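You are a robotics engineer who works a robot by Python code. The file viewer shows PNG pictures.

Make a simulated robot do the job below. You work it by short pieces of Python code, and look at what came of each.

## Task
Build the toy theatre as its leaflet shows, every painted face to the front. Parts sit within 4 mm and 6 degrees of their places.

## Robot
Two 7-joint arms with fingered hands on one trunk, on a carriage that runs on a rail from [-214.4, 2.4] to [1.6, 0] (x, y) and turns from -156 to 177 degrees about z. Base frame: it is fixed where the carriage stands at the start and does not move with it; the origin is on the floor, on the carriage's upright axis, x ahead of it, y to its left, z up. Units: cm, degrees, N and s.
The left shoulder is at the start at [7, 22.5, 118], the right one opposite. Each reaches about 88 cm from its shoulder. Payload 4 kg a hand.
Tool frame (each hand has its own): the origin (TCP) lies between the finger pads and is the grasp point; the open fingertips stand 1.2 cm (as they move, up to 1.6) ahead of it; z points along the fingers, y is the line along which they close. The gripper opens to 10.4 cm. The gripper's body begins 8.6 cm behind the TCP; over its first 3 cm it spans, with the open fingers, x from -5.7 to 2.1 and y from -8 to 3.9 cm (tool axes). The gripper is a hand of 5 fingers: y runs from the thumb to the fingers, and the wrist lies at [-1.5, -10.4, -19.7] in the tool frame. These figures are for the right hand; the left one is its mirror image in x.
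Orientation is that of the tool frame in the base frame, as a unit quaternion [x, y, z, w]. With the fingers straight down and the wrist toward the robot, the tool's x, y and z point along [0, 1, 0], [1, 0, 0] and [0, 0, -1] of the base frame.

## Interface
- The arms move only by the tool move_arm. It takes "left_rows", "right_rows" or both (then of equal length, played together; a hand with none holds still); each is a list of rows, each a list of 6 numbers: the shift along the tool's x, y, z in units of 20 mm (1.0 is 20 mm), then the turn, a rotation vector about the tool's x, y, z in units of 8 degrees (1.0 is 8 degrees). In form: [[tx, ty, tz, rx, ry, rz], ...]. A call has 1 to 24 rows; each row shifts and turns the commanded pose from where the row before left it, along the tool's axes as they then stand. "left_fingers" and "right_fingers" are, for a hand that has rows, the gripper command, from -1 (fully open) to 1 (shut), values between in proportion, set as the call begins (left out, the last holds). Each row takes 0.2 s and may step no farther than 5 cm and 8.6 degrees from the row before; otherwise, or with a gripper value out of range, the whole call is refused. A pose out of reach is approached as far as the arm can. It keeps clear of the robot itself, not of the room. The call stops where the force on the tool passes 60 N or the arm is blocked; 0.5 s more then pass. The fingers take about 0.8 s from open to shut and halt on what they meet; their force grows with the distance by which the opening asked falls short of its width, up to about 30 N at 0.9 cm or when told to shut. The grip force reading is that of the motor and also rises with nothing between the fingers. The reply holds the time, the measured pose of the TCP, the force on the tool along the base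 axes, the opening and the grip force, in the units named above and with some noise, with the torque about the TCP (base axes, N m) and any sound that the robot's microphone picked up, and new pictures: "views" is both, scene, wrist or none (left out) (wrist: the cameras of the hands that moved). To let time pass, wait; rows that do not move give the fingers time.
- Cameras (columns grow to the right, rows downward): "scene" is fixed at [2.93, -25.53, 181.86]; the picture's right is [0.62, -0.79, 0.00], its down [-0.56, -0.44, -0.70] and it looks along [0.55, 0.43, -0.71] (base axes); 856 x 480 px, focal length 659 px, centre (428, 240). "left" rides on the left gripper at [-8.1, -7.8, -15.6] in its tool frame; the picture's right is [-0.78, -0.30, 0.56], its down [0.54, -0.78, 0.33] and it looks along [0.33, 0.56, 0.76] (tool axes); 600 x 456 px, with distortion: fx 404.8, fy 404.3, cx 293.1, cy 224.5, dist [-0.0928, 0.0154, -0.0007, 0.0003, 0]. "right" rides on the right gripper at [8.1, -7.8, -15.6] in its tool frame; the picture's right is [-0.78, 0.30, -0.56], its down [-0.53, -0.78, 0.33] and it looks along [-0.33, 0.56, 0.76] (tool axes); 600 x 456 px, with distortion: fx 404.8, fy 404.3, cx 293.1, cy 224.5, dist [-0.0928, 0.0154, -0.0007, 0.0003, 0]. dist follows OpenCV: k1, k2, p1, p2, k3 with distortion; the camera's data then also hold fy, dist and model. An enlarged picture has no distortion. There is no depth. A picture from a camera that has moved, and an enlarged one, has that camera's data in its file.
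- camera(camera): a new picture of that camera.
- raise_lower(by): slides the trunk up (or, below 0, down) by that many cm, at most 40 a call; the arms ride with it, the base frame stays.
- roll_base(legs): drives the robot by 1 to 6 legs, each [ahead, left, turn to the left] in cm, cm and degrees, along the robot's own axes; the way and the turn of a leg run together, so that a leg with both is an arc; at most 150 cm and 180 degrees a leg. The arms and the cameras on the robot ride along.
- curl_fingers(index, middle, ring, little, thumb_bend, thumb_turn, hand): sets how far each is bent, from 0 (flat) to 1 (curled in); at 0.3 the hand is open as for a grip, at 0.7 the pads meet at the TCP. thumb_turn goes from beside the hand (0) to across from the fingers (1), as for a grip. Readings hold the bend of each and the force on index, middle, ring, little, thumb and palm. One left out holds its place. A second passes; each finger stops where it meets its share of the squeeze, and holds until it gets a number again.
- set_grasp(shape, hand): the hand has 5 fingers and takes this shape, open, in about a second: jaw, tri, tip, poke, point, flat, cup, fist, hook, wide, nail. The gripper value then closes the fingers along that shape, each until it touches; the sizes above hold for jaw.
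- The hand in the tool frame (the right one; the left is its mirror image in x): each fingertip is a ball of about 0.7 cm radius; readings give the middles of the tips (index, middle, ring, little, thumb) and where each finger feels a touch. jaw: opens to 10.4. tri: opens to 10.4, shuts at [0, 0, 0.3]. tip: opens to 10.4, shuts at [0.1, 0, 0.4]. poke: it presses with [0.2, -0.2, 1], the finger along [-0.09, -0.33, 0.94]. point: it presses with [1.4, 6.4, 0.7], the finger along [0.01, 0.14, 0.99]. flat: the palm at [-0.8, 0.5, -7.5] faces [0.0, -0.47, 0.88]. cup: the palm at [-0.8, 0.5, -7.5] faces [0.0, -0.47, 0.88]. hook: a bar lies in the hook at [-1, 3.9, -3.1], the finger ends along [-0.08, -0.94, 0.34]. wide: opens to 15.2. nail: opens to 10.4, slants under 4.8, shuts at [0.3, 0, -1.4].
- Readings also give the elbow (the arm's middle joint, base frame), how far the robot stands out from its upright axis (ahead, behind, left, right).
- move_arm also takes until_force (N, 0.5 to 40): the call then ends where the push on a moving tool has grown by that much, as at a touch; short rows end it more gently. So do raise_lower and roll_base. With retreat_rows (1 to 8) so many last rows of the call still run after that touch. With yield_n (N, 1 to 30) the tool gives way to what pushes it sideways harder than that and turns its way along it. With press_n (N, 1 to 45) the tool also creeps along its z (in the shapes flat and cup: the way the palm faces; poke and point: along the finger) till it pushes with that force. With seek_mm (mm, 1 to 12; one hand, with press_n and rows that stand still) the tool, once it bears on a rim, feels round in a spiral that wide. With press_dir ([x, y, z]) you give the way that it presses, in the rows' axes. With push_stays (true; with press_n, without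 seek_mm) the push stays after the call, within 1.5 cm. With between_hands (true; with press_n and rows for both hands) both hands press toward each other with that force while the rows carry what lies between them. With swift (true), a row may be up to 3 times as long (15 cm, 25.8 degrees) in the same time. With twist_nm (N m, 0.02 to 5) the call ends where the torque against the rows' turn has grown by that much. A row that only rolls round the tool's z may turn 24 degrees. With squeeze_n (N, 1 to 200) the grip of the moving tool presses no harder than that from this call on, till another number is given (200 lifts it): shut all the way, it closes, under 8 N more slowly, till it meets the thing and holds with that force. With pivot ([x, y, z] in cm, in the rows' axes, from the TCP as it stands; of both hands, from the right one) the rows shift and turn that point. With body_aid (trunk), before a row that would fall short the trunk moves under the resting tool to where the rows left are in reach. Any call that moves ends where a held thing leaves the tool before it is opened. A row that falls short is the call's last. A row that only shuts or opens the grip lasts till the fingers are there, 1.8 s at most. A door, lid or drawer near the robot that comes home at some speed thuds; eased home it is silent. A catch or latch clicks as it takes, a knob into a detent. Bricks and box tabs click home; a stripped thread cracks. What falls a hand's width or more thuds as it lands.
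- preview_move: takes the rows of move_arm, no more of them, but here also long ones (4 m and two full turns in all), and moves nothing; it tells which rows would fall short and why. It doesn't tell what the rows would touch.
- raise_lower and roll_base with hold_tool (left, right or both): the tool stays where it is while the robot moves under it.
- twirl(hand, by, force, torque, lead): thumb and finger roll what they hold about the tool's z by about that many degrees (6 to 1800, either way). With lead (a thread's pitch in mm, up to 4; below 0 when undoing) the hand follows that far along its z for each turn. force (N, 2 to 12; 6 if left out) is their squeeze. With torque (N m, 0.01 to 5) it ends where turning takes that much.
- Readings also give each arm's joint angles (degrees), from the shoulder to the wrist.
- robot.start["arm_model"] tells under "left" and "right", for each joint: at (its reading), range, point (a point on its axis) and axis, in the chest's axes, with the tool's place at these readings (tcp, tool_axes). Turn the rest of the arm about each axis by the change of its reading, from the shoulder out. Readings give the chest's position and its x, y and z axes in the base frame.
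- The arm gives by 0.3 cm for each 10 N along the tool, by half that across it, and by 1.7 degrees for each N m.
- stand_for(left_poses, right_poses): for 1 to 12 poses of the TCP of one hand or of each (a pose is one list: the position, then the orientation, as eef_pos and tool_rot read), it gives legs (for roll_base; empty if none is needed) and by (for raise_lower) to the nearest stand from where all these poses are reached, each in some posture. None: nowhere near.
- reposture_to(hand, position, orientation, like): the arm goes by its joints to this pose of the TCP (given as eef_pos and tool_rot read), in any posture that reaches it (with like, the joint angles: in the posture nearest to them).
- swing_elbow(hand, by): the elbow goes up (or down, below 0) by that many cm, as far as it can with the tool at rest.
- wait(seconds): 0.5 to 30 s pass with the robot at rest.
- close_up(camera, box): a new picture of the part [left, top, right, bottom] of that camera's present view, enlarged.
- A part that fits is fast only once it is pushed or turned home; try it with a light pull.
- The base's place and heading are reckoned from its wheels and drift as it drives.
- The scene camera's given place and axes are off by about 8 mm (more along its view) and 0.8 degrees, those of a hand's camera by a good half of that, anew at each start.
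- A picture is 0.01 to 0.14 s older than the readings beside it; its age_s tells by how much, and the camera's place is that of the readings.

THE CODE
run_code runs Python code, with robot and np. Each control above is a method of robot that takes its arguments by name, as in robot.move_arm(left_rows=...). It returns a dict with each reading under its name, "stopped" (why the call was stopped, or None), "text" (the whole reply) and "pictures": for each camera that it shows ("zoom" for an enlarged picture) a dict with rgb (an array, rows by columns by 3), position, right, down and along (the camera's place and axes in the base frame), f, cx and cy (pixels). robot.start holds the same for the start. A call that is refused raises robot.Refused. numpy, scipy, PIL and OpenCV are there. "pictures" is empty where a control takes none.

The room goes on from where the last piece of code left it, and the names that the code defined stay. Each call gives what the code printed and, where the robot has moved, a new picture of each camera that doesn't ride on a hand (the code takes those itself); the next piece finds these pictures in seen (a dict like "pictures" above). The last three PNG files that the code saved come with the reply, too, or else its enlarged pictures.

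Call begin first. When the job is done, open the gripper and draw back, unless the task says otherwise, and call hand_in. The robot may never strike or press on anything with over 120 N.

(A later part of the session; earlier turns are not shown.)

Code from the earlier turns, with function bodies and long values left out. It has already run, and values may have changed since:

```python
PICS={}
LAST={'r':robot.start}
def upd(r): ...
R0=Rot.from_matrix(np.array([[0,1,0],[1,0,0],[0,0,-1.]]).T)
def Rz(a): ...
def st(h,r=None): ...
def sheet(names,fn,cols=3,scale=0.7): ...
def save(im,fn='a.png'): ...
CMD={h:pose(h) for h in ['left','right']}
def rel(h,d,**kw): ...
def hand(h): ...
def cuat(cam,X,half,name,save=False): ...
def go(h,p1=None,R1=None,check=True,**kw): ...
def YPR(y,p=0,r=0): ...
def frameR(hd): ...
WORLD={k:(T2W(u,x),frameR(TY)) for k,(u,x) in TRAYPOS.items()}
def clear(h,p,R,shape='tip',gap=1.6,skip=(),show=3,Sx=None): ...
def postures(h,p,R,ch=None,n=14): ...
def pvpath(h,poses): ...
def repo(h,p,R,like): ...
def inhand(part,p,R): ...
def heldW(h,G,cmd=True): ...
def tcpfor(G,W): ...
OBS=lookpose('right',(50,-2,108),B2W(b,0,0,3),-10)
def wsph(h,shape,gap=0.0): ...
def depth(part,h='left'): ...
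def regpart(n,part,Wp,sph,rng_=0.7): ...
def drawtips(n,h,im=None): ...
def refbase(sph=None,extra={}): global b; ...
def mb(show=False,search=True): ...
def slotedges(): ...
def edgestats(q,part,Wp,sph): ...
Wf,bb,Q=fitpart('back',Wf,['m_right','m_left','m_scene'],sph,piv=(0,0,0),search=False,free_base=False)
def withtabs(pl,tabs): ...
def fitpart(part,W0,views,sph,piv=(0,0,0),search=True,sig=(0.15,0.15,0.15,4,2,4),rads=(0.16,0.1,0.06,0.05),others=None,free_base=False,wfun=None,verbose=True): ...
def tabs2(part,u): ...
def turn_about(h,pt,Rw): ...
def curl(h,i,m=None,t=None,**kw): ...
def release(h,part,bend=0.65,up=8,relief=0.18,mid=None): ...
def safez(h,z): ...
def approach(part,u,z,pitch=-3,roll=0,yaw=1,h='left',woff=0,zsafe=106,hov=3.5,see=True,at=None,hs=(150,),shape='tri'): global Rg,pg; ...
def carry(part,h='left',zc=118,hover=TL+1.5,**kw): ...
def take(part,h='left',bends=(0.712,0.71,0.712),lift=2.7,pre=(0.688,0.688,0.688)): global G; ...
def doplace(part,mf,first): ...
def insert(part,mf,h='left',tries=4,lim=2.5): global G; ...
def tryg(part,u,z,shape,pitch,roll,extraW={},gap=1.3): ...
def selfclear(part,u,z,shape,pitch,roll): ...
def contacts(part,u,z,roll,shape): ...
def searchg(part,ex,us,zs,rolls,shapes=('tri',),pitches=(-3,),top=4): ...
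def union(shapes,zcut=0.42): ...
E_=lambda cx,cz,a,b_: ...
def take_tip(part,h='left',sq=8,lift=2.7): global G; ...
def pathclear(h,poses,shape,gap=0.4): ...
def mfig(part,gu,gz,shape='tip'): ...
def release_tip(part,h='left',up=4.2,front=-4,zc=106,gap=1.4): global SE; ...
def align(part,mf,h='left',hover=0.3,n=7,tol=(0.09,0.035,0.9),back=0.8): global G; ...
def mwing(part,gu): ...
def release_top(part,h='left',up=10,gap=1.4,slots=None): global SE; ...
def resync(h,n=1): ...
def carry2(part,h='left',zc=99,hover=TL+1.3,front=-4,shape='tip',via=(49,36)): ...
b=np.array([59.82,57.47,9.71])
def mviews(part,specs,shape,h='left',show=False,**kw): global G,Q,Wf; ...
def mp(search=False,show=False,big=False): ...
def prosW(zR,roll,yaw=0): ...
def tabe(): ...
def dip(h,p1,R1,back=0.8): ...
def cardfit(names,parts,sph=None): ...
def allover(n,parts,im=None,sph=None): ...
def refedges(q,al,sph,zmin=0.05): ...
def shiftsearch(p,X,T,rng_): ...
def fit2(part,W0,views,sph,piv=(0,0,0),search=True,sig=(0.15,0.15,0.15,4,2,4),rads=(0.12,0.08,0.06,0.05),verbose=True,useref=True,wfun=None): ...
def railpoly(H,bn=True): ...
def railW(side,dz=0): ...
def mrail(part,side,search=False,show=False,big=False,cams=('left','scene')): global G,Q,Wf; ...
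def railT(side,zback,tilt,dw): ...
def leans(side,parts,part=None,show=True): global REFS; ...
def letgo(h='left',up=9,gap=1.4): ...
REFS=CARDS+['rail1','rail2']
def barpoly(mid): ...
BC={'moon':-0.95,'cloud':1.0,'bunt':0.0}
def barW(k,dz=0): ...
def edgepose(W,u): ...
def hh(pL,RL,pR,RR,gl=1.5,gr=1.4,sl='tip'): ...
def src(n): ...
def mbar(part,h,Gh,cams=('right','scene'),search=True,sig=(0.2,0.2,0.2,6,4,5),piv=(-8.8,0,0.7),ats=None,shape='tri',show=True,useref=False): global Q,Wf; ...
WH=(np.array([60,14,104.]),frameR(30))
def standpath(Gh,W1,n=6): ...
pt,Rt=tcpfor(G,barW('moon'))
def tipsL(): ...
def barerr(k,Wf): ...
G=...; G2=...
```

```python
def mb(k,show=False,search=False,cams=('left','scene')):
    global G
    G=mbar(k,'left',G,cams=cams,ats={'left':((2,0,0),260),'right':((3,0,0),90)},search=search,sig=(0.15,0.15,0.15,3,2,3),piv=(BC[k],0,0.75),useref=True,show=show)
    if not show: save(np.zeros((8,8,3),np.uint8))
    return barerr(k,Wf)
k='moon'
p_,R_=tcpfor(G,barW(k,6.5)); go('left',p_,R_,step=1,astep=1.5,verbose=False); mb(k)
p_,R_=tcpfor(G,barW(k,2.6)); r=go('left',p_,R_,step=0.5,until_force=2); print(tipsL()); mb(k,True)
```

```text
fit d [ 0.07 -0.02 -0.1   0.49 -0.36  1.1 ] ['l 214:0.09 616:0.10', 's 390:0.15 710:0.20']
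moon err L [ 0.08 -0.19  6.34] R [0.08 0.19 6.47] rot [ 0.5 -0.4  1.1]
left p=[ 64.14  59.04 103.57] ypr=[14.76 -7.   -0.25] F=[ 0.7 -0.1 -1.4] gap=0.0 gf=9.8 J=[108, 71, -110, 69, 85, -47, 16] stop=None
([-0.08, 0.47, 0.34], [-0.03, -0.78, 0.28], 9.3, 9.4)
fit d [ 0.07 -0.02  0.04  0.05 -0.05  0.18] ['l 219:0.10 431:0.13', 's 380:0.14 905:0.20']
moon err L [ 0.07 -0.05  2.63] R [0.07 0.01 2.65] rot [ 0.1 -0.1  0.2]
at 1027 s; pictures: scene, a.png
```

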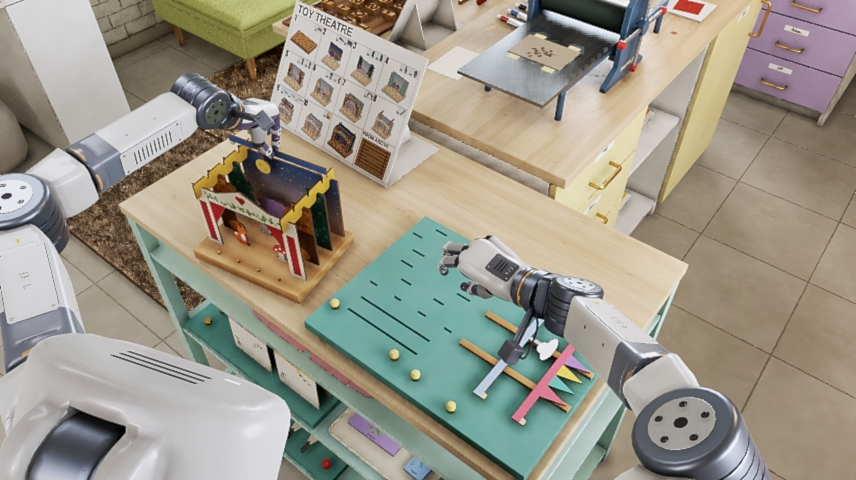

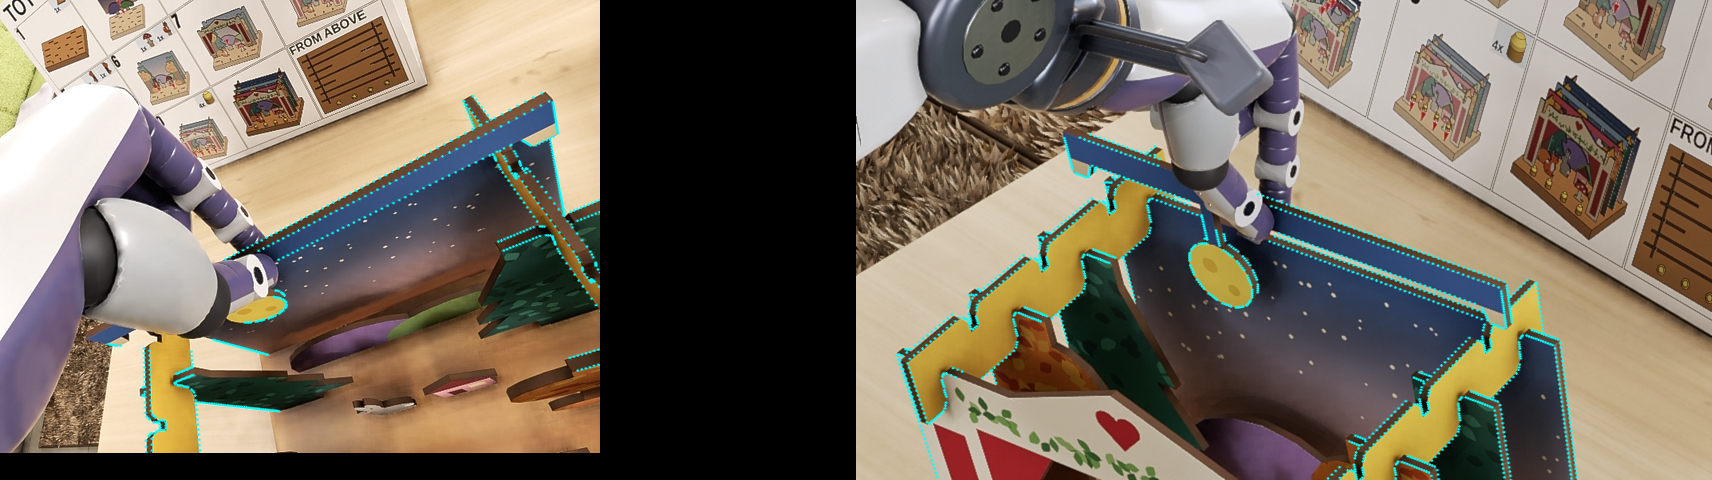

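```python
p_,R_=tcpfor(G,barW(k,1.3)); r=go('left',p_,R_,step=0.3,until_force=2,verbose=False); print(r['stopped']); e=mb(k)
if not r['stopped'] and max(abs(e[0][1]),abs(e[1][1]))<0.2:
    p_,R_=tcpfor(G,barW(k,-0.1)); r=go('left',p_,R_,step=0.2,until_force=2); print(tipsL()); mb(k,True)
```

```text
None
fit d [-0.04  0.   -0.04  0.03 -0.06  0.15] ['l 213:0.10 451:0.11', 's 374:0.15 827:0.21']
moon err L [-0.04 -0.02  1.25] R [-0.04  0.03  1.27] rot [ 0.  -0.1  0.2]
left p=[ 64.12  59.11 100.86] ypr=[14.19 -7.07 -0.31] F=[0.2 0.1 1. ] gap=0.02 gf=9.5 J=[105, 71, -110, 69, 85, -44, 17] stop=None
([-0.08, 0.47, 0.34], [-0.08, -0.83, 0.19], 9.6, 9.7)
fit d [ 0.02 -0.02  0.1  -0.29 -0.15 -0.38] ['l 208:0.06 490:0.15', 's 337:0.12 950:0.24']
moon err L [ 0.02  0.03 -0.03] R [ 0.02 -0.1   0.02] rot [-0.3 -0.2 -0.4]
at 1031 s; pictures: scene, a.png
```

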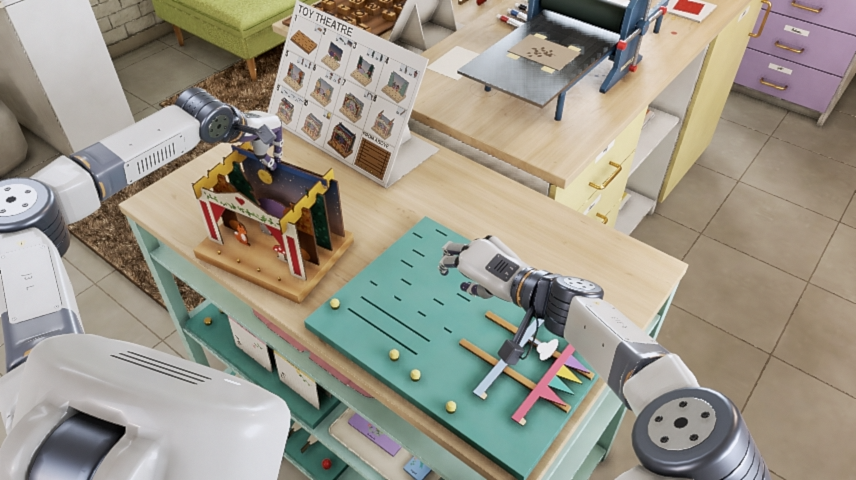

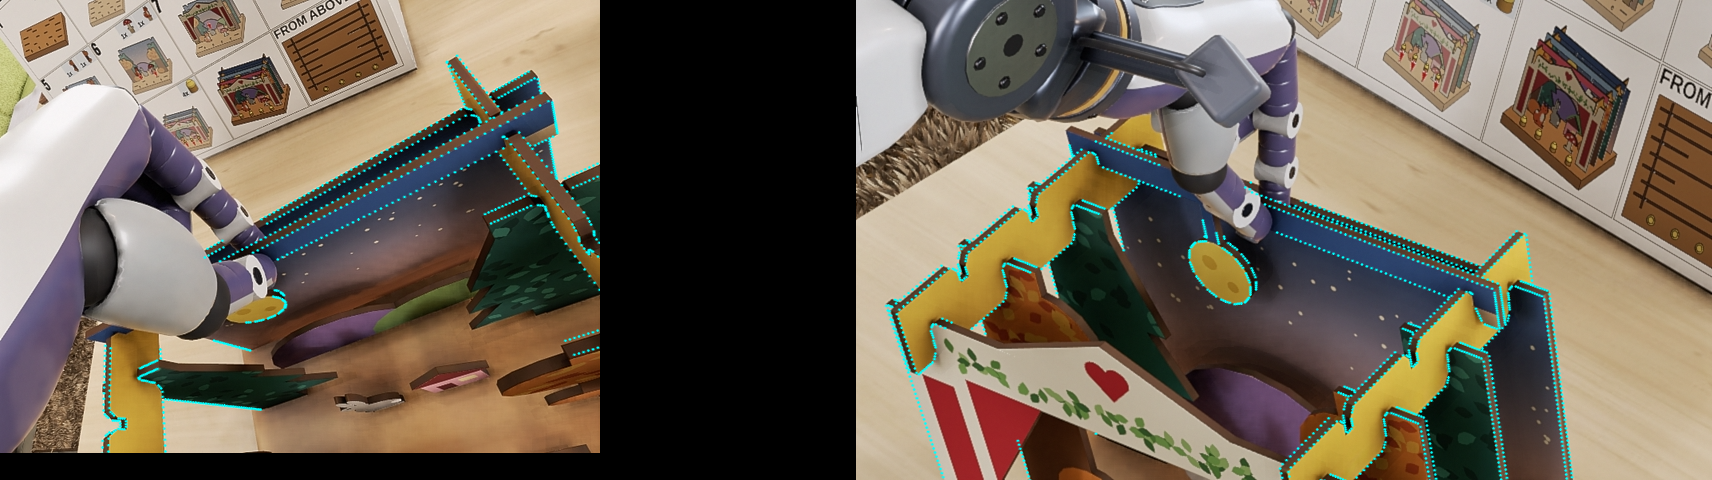

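```python
r=rel('left',[0,0,-0.4],step=0.1,until_force=3); mb(k)
print(clear('left',*CMD['left'],'tip',1.4))
letgo('left',9,1.3)
WORLD[k]=barW(k)
sph=np.r_[wsph('right','tri',2.6),wsph('left','tip',1.3)]
cuat('left',WORLD[k][0],260,'vleft'); cuat('scene',WORLD[k][0]+[0,0,-3],85,'vscene'); cuat('right',WORLD[k][0]+[0,-5,-3],90,'vright')
Wf,Q=fit2(k,barW(k),['vleft','vscene'],sph,piv=(0,0,0),search=False,sig=(0.15,0.15,0.15,3,1,1)); barerr(k,Wf)
sheet([allover(q,[k]+REFS,sph=sph) for q in Q]+[PICS['vright']['rgb']],'a.png',2,1)
```

```text
left p=[ 64.3   59.12 100.98] ypr=[14.19 -7.07 -0.31] F=[-0.3 -0.2  1.7] gap=0.03 gf=9.9 J=[105, 71, -110, 69, 86, -44, 16] stop=stopped in row 5 (left hand): the force on the tool changed by as much as was asked; the commanded pose now lies on the row's line, as far along as the tool got
fit d [ 0.01 -0.08  0.    0.12  0.15  0.23] ['l 219:0.06 510:0.21', 's 352:0.12 945:0.27']
moon err L [ 0.02  0.06 -0.04] R [ 0.02 -0.09  0.02] rot [-0.3 -0.2 -0.4]
([(0.48, 'back', [0.0, 1.4, 0.4]), (5.84, 'rail1', [4.4, 1.7, -4.8]), (6.15, 'firL', [4.0, 0.0, -4.7])], 99.72)
fit d [ 0.02 -0.03 -0.01 -0.17 -0.14 -0.33] ['l 428:0.06 610:0.15', 's 444:0.10 1079:0.20']
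moon err L [ 0.02  0.03 -0.04] R [ 0.02 -0.08  0.01] rot [-0.2 -0.1 -0.3]
at 1037 s; pictures: scene, a.png
```

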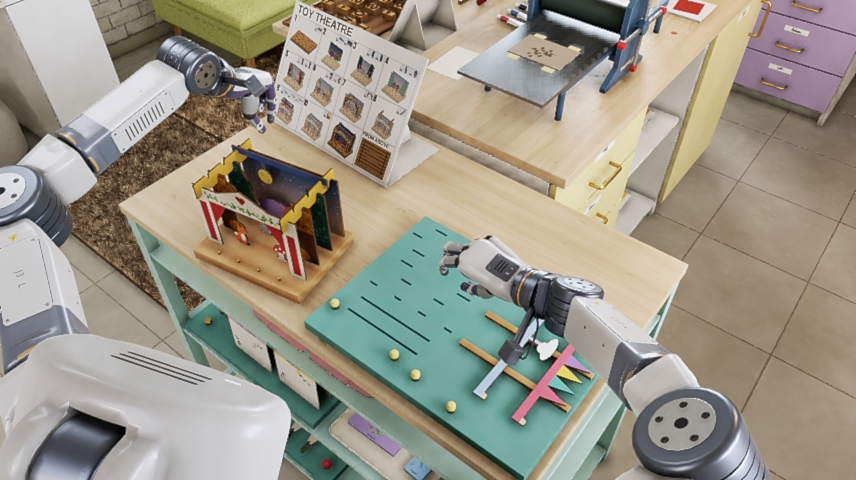

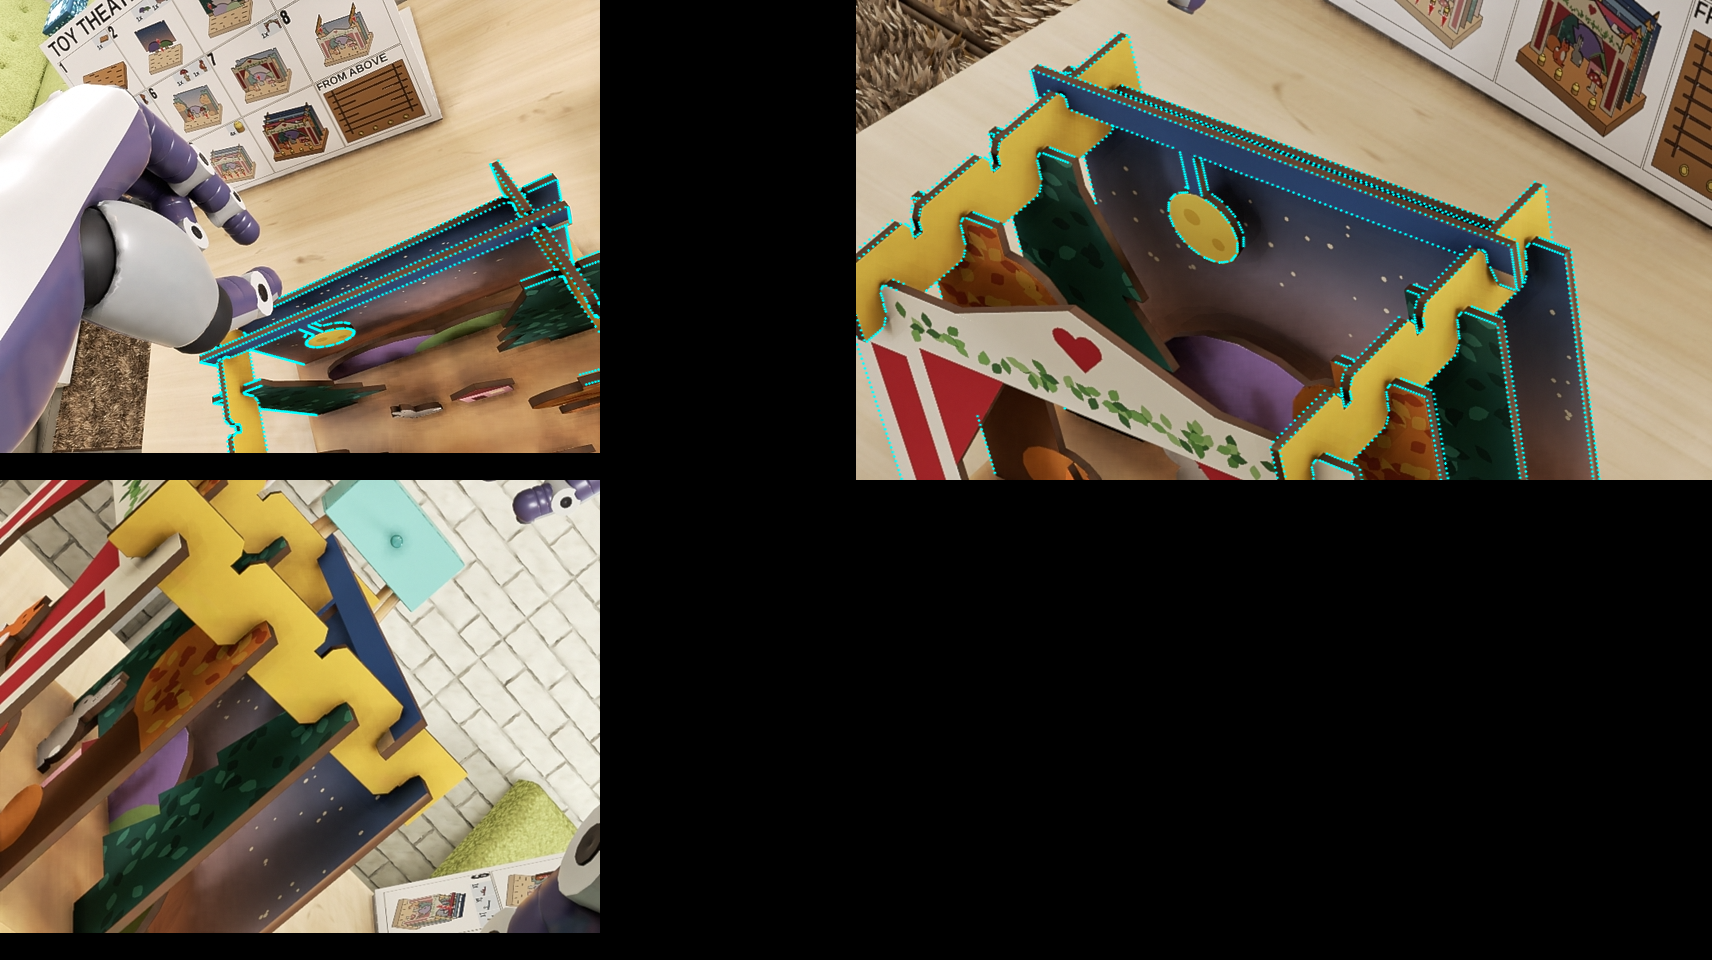

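```python
REFS=list(REFS)+['moon']
k='cloud'
rel('left',[0,0,4],verbose=False); go('left',np.array([54,42,118.]),YPR(22,-4),verbose=False)
go('right',np.array([56,2,110.]),YPR(92,-20,-7),verbose=False)
pe,Re=edgepose(WORLD[k],-8.8)
repo('right',pe+[0,-2,24],Re,[88,15,-67,75,101,-79,-30]); resync('right')
go('right',pe+[0,0,10],Re,verbose=False); go('right',pe+[0,0,3.0],Re,step=1.5); resync('right')
o,Rk=WORLD[k]
cuat('right',o+Rk.apply([-7.5,0,0.3]),150,'v0'); cuat('scene',o+Rk.apply([-7.5,0,0.3]),50,'v1')
sheet([drawtips(n,'right',allover(n,['cloud','bunt'])) for n in ['v0','v1']],'a.png',2,1)
hand('right')
```

```text
right p=[ 56.63   1.57 109.54] ypr=[89.31 -0.23 -0.23] F=[ 0.  -0.7 -1. ] gap=2.66 gf=0.1 J=[86, 20, -63, 78, 100, -82, -31] stop=None
right p=[56.51  3.52 88.54] ypr=[89.2  -0.12 -0.34] F=[ 0.5  0.8 -0.3] gap=2.66 gf=0.0 J=[67, 19, -71, 77, 88, -66, -40] stop=None
right fingers gap 2.66 bend [0.6, 0.6, 0.95, 0.96, 0.6, 1.0] tips [[0.52, 2.01, 0.43], [-1.07, 1.94, 0.28], [-2.53, -0.67, -5.45], [-3.51, -0.73, -6.16], [-0.13, -2.09, 0.24]] ff [0.0, 0.1, 0.0, 0.1, 0.0, 0.0] gf 0.0
at 1048 s; pictures: scene, a.png
```

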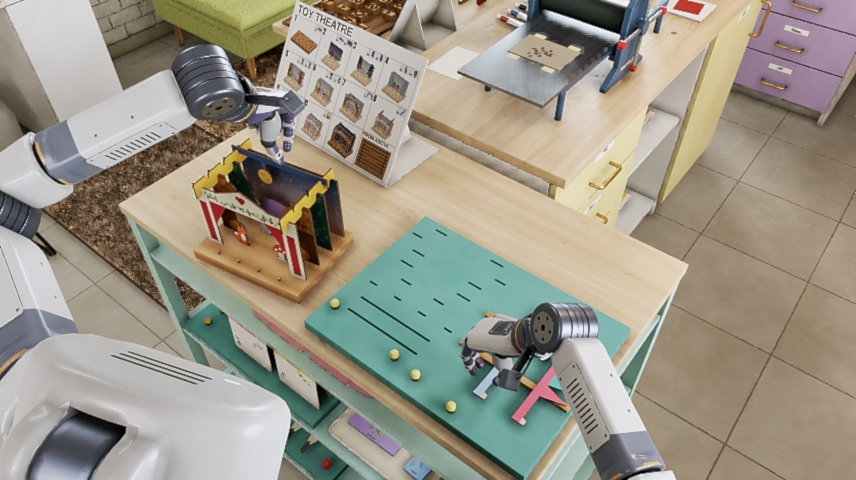

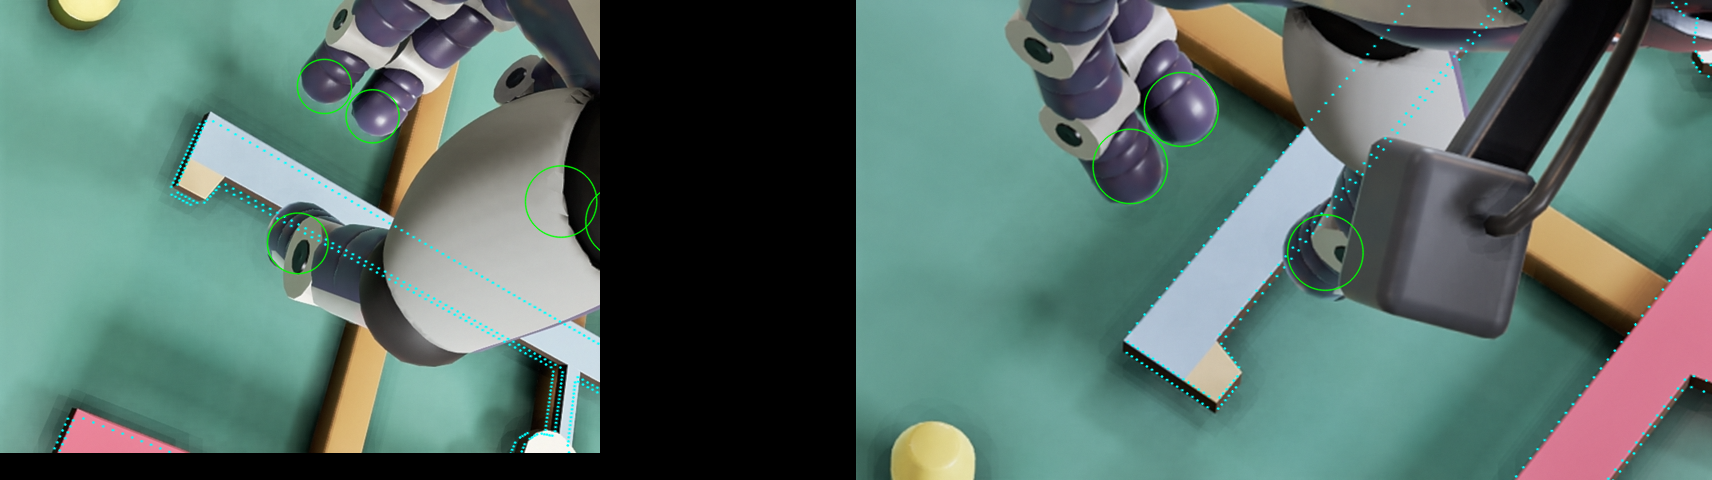

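```python
r=go('right',pe+[0,0,0.06],Re,step=0.5,until_force=2.5); assert not r['stopped']
curl('right',0.635,0.635,0.64); curl('right',0.65,0.65,0.655); hand('right')
curl('right',0.665,0.66,0.667); hand('right')
curl('right',0.679,0.669,0.676); upd(robot.wait(seconds=0.5)); hand('right')
GR=inhand(k,*CMD['right']); W_cloud0=WORLD.pop(k)
r=rel('right',[0,0,1.5],step=0.3,until_force=5); hand('right')
WORLD[k]=heldW('right',GR); o,Rk=WORLD[k]
cuat('right',o+Rk.apply([-6,0,0.3]),220,'v0'); cuat('scene',o+Rk.apply([0,0,0.3]),90,'v1')
sheet([drawtips(n,'right',allover(n,['bunt','cloud'])) for n in ['v0','v1']],'a.png',2,1); WORLD.pop(k);
```

```text
right p=[56.59  3.59 85.46] ypr=[89.2  -0.12 -0.34] F=[-0.5  1.2  0. ] gap=2.66 gf=0.1 J=[65, 18, -72, 75, 88, -63, -42] stop=None
right fingers gap 1.38 bend [0.65, 0.65, 0.95, 0.96, 0.64, 1.0] tips [[0.69, 1.2, 0.36], [-1.1, 1.51, 0.41], [-2.53, -0.67, -5.45], [-3.51, -0.73, -6.16], [0.0, -1.57, 0.31]] ff [0.2, 0.2, 0.1, 0.0, 0.3, 0.0] gf 0.1
right fingers gap 1.1 bend [0.67, 0.67, 0.95, 0.96, 0.63, 1.0] tips [[0.64, 1.18, 0.25], [-1.12, 1.23, 0.32], [-2.53, -0.67, -5.45], [-3.51, -0.73, -6.16], [-0.02, -1.4, 0.23]] ff [2.0, 2.0, 0.1, 0.0, 3.9, 0.0] gf 4.3
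right fingers gap 1.11 bend [0.67, 0.65, 0.95, 0.96, 0.69, 1.0] tips [[0.56, 1.0, 0.57], [-1.03, 1.28, 0.43], [-2.53, -0.67, -5.45], [-3.51, -0.73, -6.16], [-0.17, -1.55, 0.35]] ff [2.3, 0.4, 0.1, 0.1, 2.8, 0.1] gf 2.1
right p=[56.67  3.6  87.14] ypr=[89.2  -0.12 -0.34] F=[ 0.9  0.8 -0.2] gap=1.11 gf=3.6 J=[66, 18, -72, 76, 88, -64, -40] stop=None
right fingers gap 1.11 bend [0.67, 0.65, 0.95, 0.96, 0.69, 1.0] tips [[0.6, 1.04, 0.42], [-1.03, 1.28, 0.43], [-2.53, -0.67, -5.45], [-3.51, -0.73, -6.16], [-0.17, -1.55, 0.35]] ff [2.3, 0.5, 0.0, 0.0, 2.8, 0.0] gf 3.6
at 1056 s; pictures: scene, a.png
```

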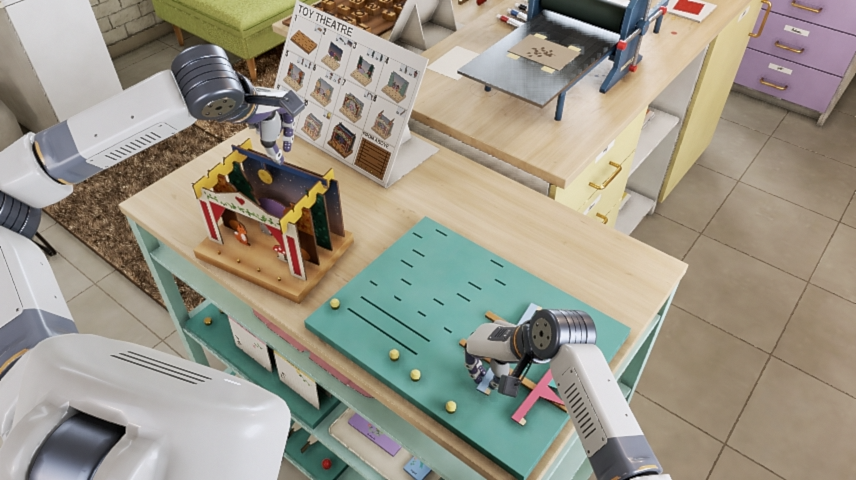

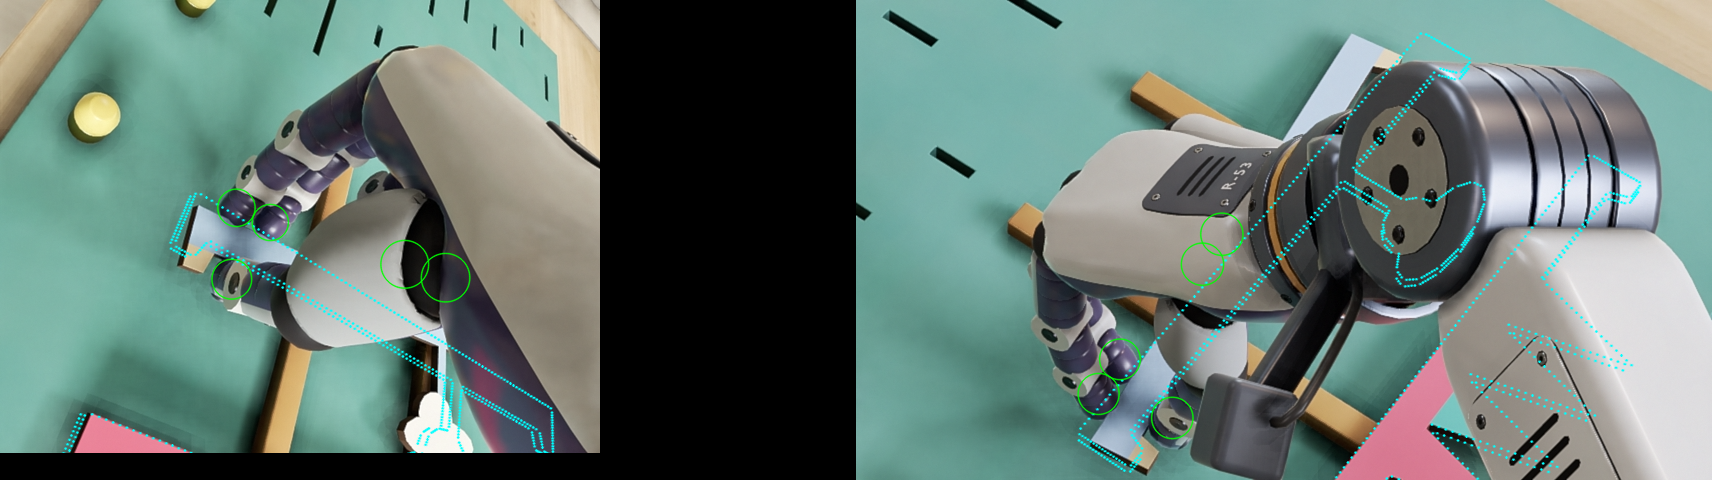

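```python
GR2=mbar(k,'right',GR,ats={'right':((-5,0,-1),220)},sig=(0.25,0.25,0.25,8,6,6))
print(Wf[0],Wf[0]+Wf[1].apply([11,0,0]),Wf[0]+Wf[1].apply([-11,0,0]),Wf[0]+Wf[1].apply([3.7,0,-4.9]))
r=go('right',pe+[0,0,0.06],Re,step=0.3,until_force=2.5); hand('right')
```

```text
fit d [ 0.24  0.03 -0.19  2.92 -8.85  4.49] ['r 121:0.20', 's 49:0.15']
[65.86  3.92 85.97] [76.72  5.49 85.16] [55.    2.35 86.79] [70.19 -0.39 85.42]
right p=[56.39  3.57 85.54] ypr=[89.2  -0.12 -0.34] F=[ 1.1  0.1 -0.1] gap=1.11 gf=3.0 J=[65, 18, -72, 75, 88, -63, -42] stop=None
right fingers gap 1.11 bend [0.67, 0.65, 0.95, 0.96, 0.69, 1.0] tips [[0.62, 0.96, 0.46], [-1.03, 1.28, 0.43], [-2.53, -0.67, -5.45], [-3.51, -0.73, -6.16], [-0.17, -1.55, 0.35]] ff [2.2, 0.6, 0.1, 0.0, 2.9, 0.0] gf 3.0
at 1057 s; pictures: scene, a.png
```

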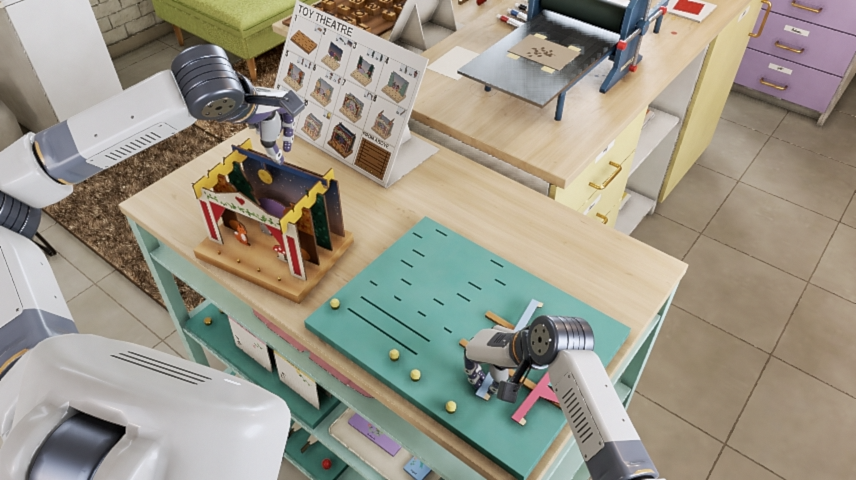

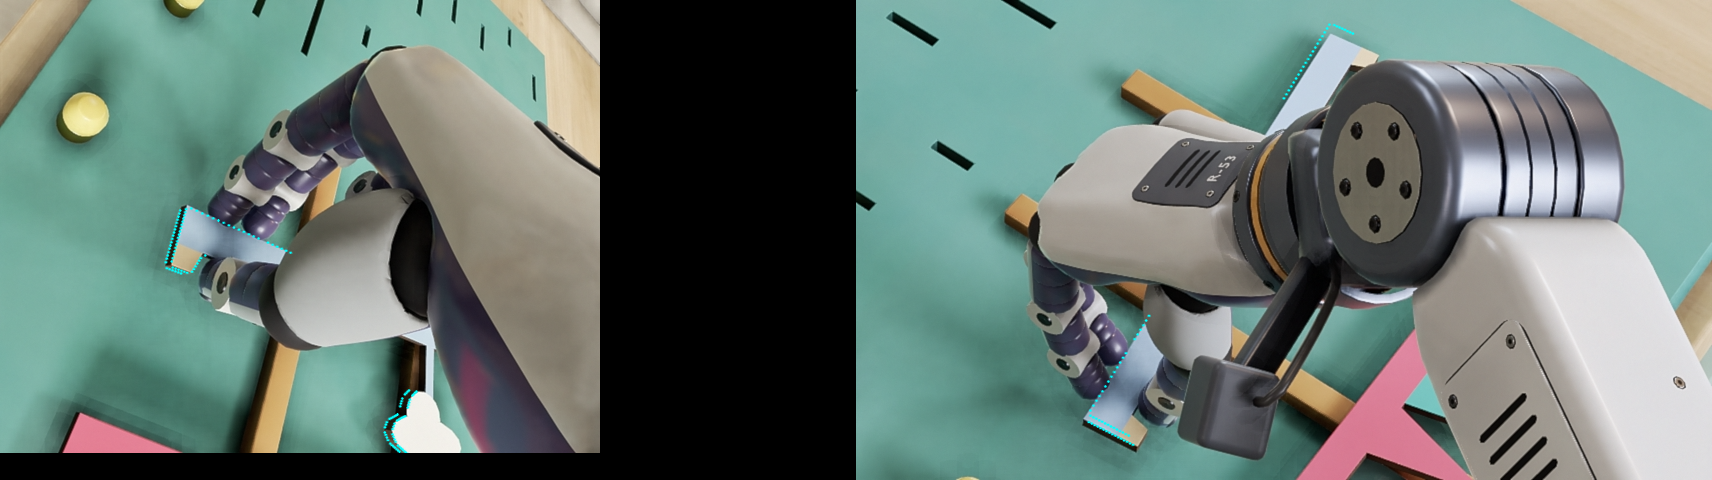

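```python
curl('right',0.6,0.6,0.605); hand('right')
rel('right',[0,0,3],step=0.6,verbose=False)
W0=(np.array([65.75,3.8,85.2]),Rz(7)*W_cloud0[1])
cuat('right',W0[0]+W0[1].apply([-4,0,0]),230,'vright'); cuat('scene',W0[0],90,'vscene')
sph=wsph('right','tri',2.6)
Wf,Q=fit2(k,W0,['vright','vscene'],sph,piv=(-8.8,0,0.7),search=True,sig=(0.25,0.02,0.25,0.1,2.5,0.1),useref=False)
WORLD[k]=Wf; print(Wf[0],np.degrees(np.arctan2(*Wf[1].apply([1,0,0])[[1,0]])),Wf[1].apply([0,1,0]))
sheet([drawtips_ for drawtips_ in [allover(q,[k,'bunt']) for q in Q]],'a.png',2,1)
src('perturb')
```

```text
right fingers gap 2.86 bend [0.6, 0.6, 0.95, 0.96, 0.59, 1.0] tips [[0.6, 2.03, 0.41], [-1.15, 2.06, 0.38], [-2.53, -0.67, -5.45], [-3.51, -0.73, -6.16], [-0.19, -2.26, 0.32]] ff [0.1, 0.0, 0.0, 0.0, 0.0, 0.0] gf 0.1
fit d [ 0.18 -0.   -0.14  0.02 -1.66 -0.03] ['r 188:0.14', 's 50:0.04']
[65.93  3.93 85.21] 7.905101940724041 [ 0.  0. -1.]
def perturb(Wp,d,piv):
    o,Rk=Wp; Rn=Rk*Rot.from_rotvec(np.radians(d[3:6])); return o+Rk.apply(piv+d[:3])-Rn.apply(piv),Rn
at 1060 s; pictures: scene, a.png
```

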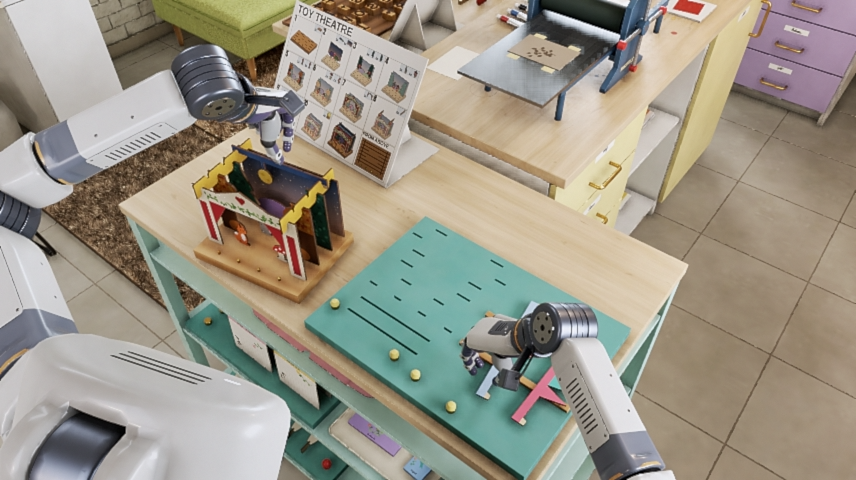

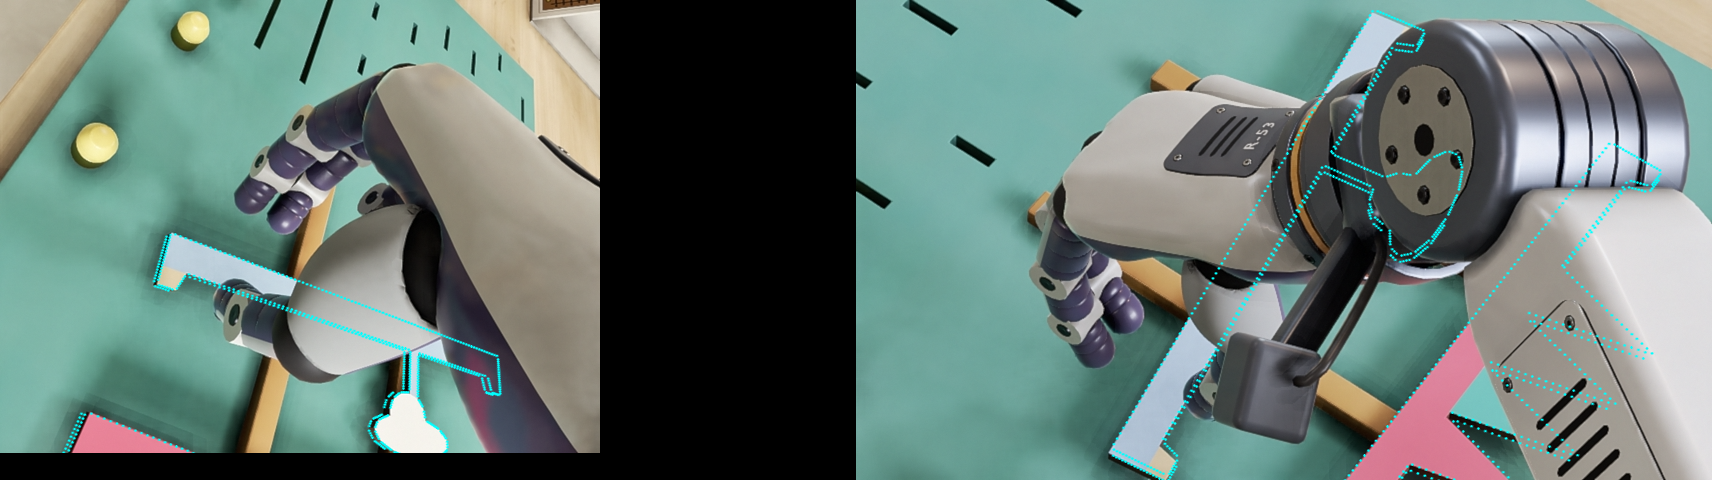

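```python
pe,Re=edgepose(WORLD[k],-7.7)
go('right',pe+[0,0,2.5],Re,step=0.7,verbose=False)
r=go('right',pe+[0,0,0.06],Re,step=0.5,until_force=2.5); assert not r['stopped']
curl('right',0.635,0.635,0.64); curl('right',0.65,0.65,0.655); hand('right')
curl('right',0.663,0.661,0.667); hand('right')
curl('right',0.674,0.673,0.677); upd(robot.wait(seconds=0.5)); hand('right')
```

```text
right p=[57.93  3.46 85.5 ] ypr=[98.02 -0.11 -0.12] F=[-0.4  0.3 -0.1] gap=2.7 gf=0.1 J=[66, 14, -71, 66, 94, -69, -56] stop=None
right fingers gap 1.42 bend [0.65, 0.65, 0.95, 0.96, 0.65, 1.0] tips [[0.64, 1.4, 0.39], [-1.08, 1.43, 0.34], [-2.53, -0.67, -5.45], [-3.51, -0.73, -6.16], [-0.06, -1.49, 0.27]] ff [0.1, 0.0, 0.0, 0.0, 0.3, 0.1] gf 0.7
right fingers gap 1.15 bend [0.66, 0.67, 0.95, 0.96, 0.65, 1.0] tips [[0.6, 1.39, 0.4], [-1.09, 1.26, 0.29], [-2.53, -0.67, -5.45], [-3.51, -0.73, -6.16], [0.13, -1.28, 0.16]] ff [2.4, 1.6, 0.1, 0.0, 4.0, 0.1] gf 3.7
right fingers gap 1.09 bend [0.66, 0.67, 0.95, 0.96, 0.69, 1.0] tips [[0.5, 1.18, 0.41], [-1.14, 1.08, 0.38], [-2.53, -0.67, -5.45], [-3.51, -0.73, -6.16], [-0.03, -1.3, 0.4]] ff [3.4, 3.1, 0.0, 0.0, 6.3, 0.0] gf 6.3
at 1067 s; pictures: scene
```

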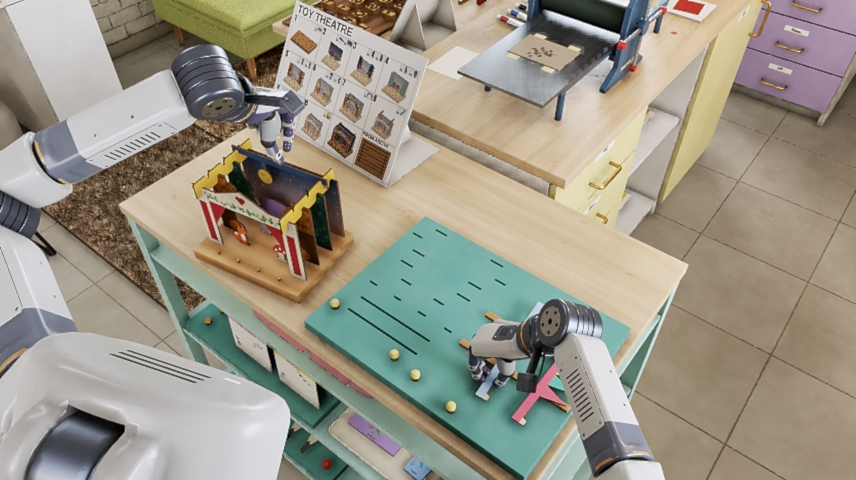

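```python
GR=inhand(k,*CMD['right']); W_cloud0=WORLD.pop(k)
r=rel('right',[0,0,2.5],step=0.3,until_force=5); hand('right')
GR2=mbar(k,'right',GR,ats={'right':((-4,0,-1),230)},sig=(0.2,0.2,0.2,6,4,4),piv=(-7.7,0,0.7))
print(Wf[0],Wf[0]+Wf[1].apply([11,0,0]),Wf[0]+Wf[1].apply([-11,0,0]),Wf[0]+Wf[1].apply([3.7,0,-4.9]))
```

```text
right p=[57.84  3.52 88.17] ypr=[98.02 -0.11 -0.12] F=[ 0.2  0.1 -0.1] gap=1.09 gf=6.4 J=[68, 15, -70, 68, 94, -71, -54] stop=None
right fingers gap 1.09 bend [0.66, 0.67, 0.95, 0.96, 0.69, 1.0] tips [[0.5, 1.18, 0.41], [-1.14, 1.08, 0.38], [-2.53, -0.67, -5.45], [-3.51, -0.73, -6.16], [-0.04, -1.33, 0.39]] ff [3.4, 3.0, 0.0, 0.0, 6.4, 0.0] gf 6.4
fit d [-0.14  0.03 -0.16  1.47  4.16 -0.65] ['r 165:0.08', 's 66:0.04']
[65.82  3.2  87.74] [76.79  3.91 87.86] [54.84  2.48 87.62] [69.83 -1.45 87.65]
at 1069 s; pictures: scene, a.png
```

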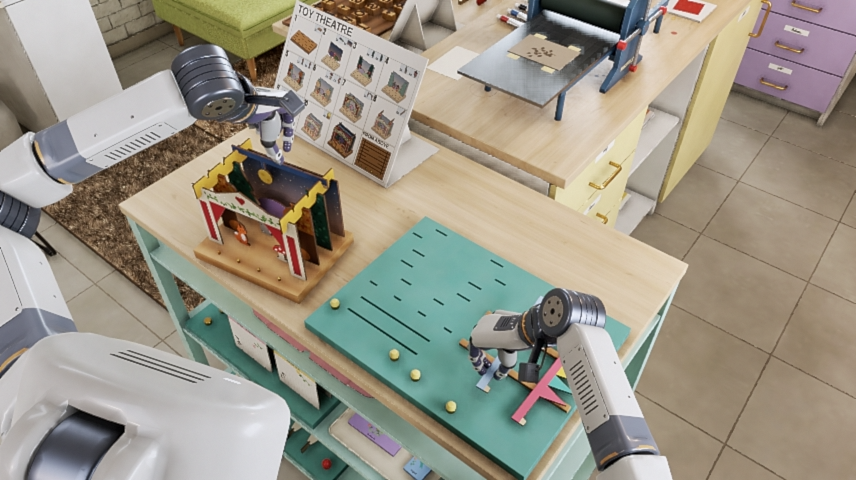

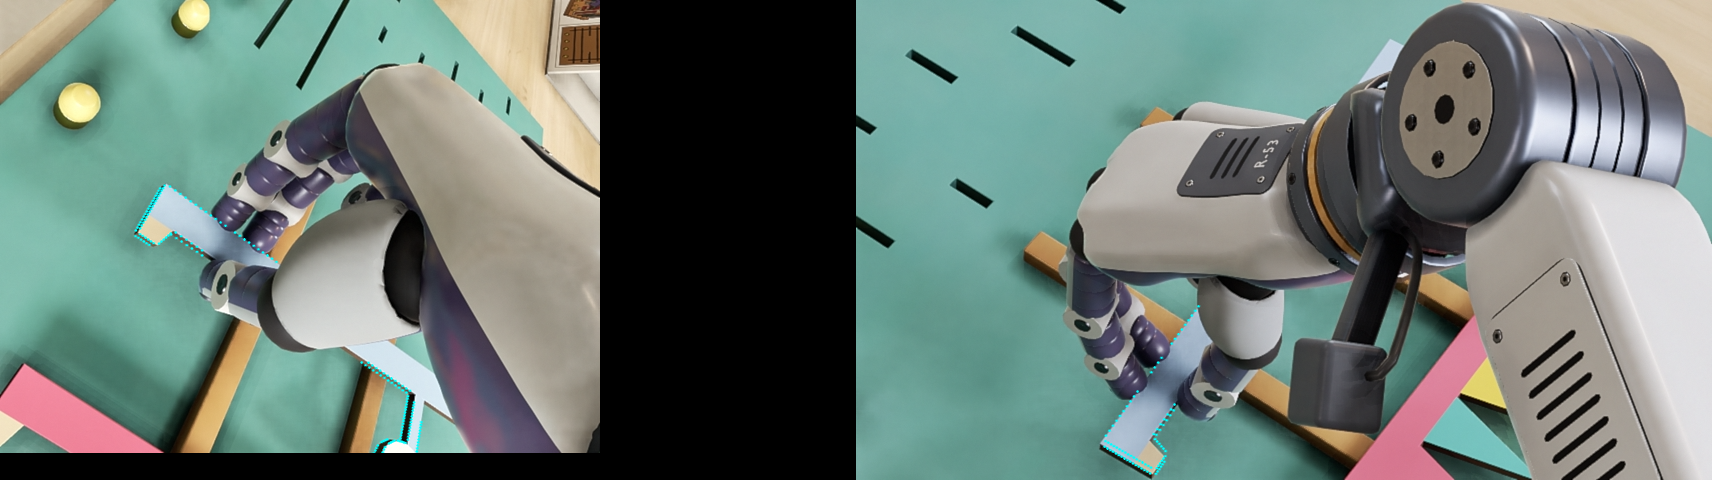

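```python
GR=GR2
rel('right',[0,2,14],step=1.2,verbose=False)
path=standpath(GR,WH); print(pvpath('right',path))
for p_,R_ in path:
    go('right',p_,R_,step=1.5,astep=4,verbose=False); print(LAST['r']['right_finger forces'],np.round(LAST['r']['right_joint angles']))
resync('right'); print(st('right'))
GR2=mbar(k,'right',GR,ats={'right':((-4,0,-1),230)},search=True,sig=(0.15,0.15,0.15,3,3,3),piv=(-7.7,0,0.7))
```

```text
every row is in reach
[3.5, 3.0, 0.0, 0.0, 6.4, 0.1] [ 73.  17. -62.  79.  96. -64. -35.]
[3.9, 0.0, 0.1, 0.0, 3.9, 0.1] [ 66.  22. -61.  92.  87. -45. -23.]
[5.6, 0.1, 0.0, 0.0, 5.6, 0.0] [ 55.  21. -58. 100.  61. -28.  -5.]
[5.4, 0.0, 0.0, 0.0, 5.6, 0.0] [ 35.  10. -47. 104.  28. -23.   3.]
[5.6, 0.0, 0.0, 0.1, 5.6, 0.0] [ 20.  -5. -40.  99.   9.  -7.  -3.]
[5.4, 0.0, 0.0, 0.0, 5.5, 0.0] [ 44.   3. -78.  87. -90. -51. 113.]
resync right [-0.16 -0.1   0.09] 0.3
right p=[ 55.57  20.46 104.95] ypr=[100.5  -85.86 -69.98] F=[ 0.8 -0.5  0.2] gap=0.77 gf=5.5 J=[44, 3, -78, 87, -90, -51, 113] stop=None
fit d [ 0.06  0.13  0.04  0.89  2.4  -1.92] ['r 59:0.63', 's 35:0.35']
at 1083 s; pictures: scene, a.png
```

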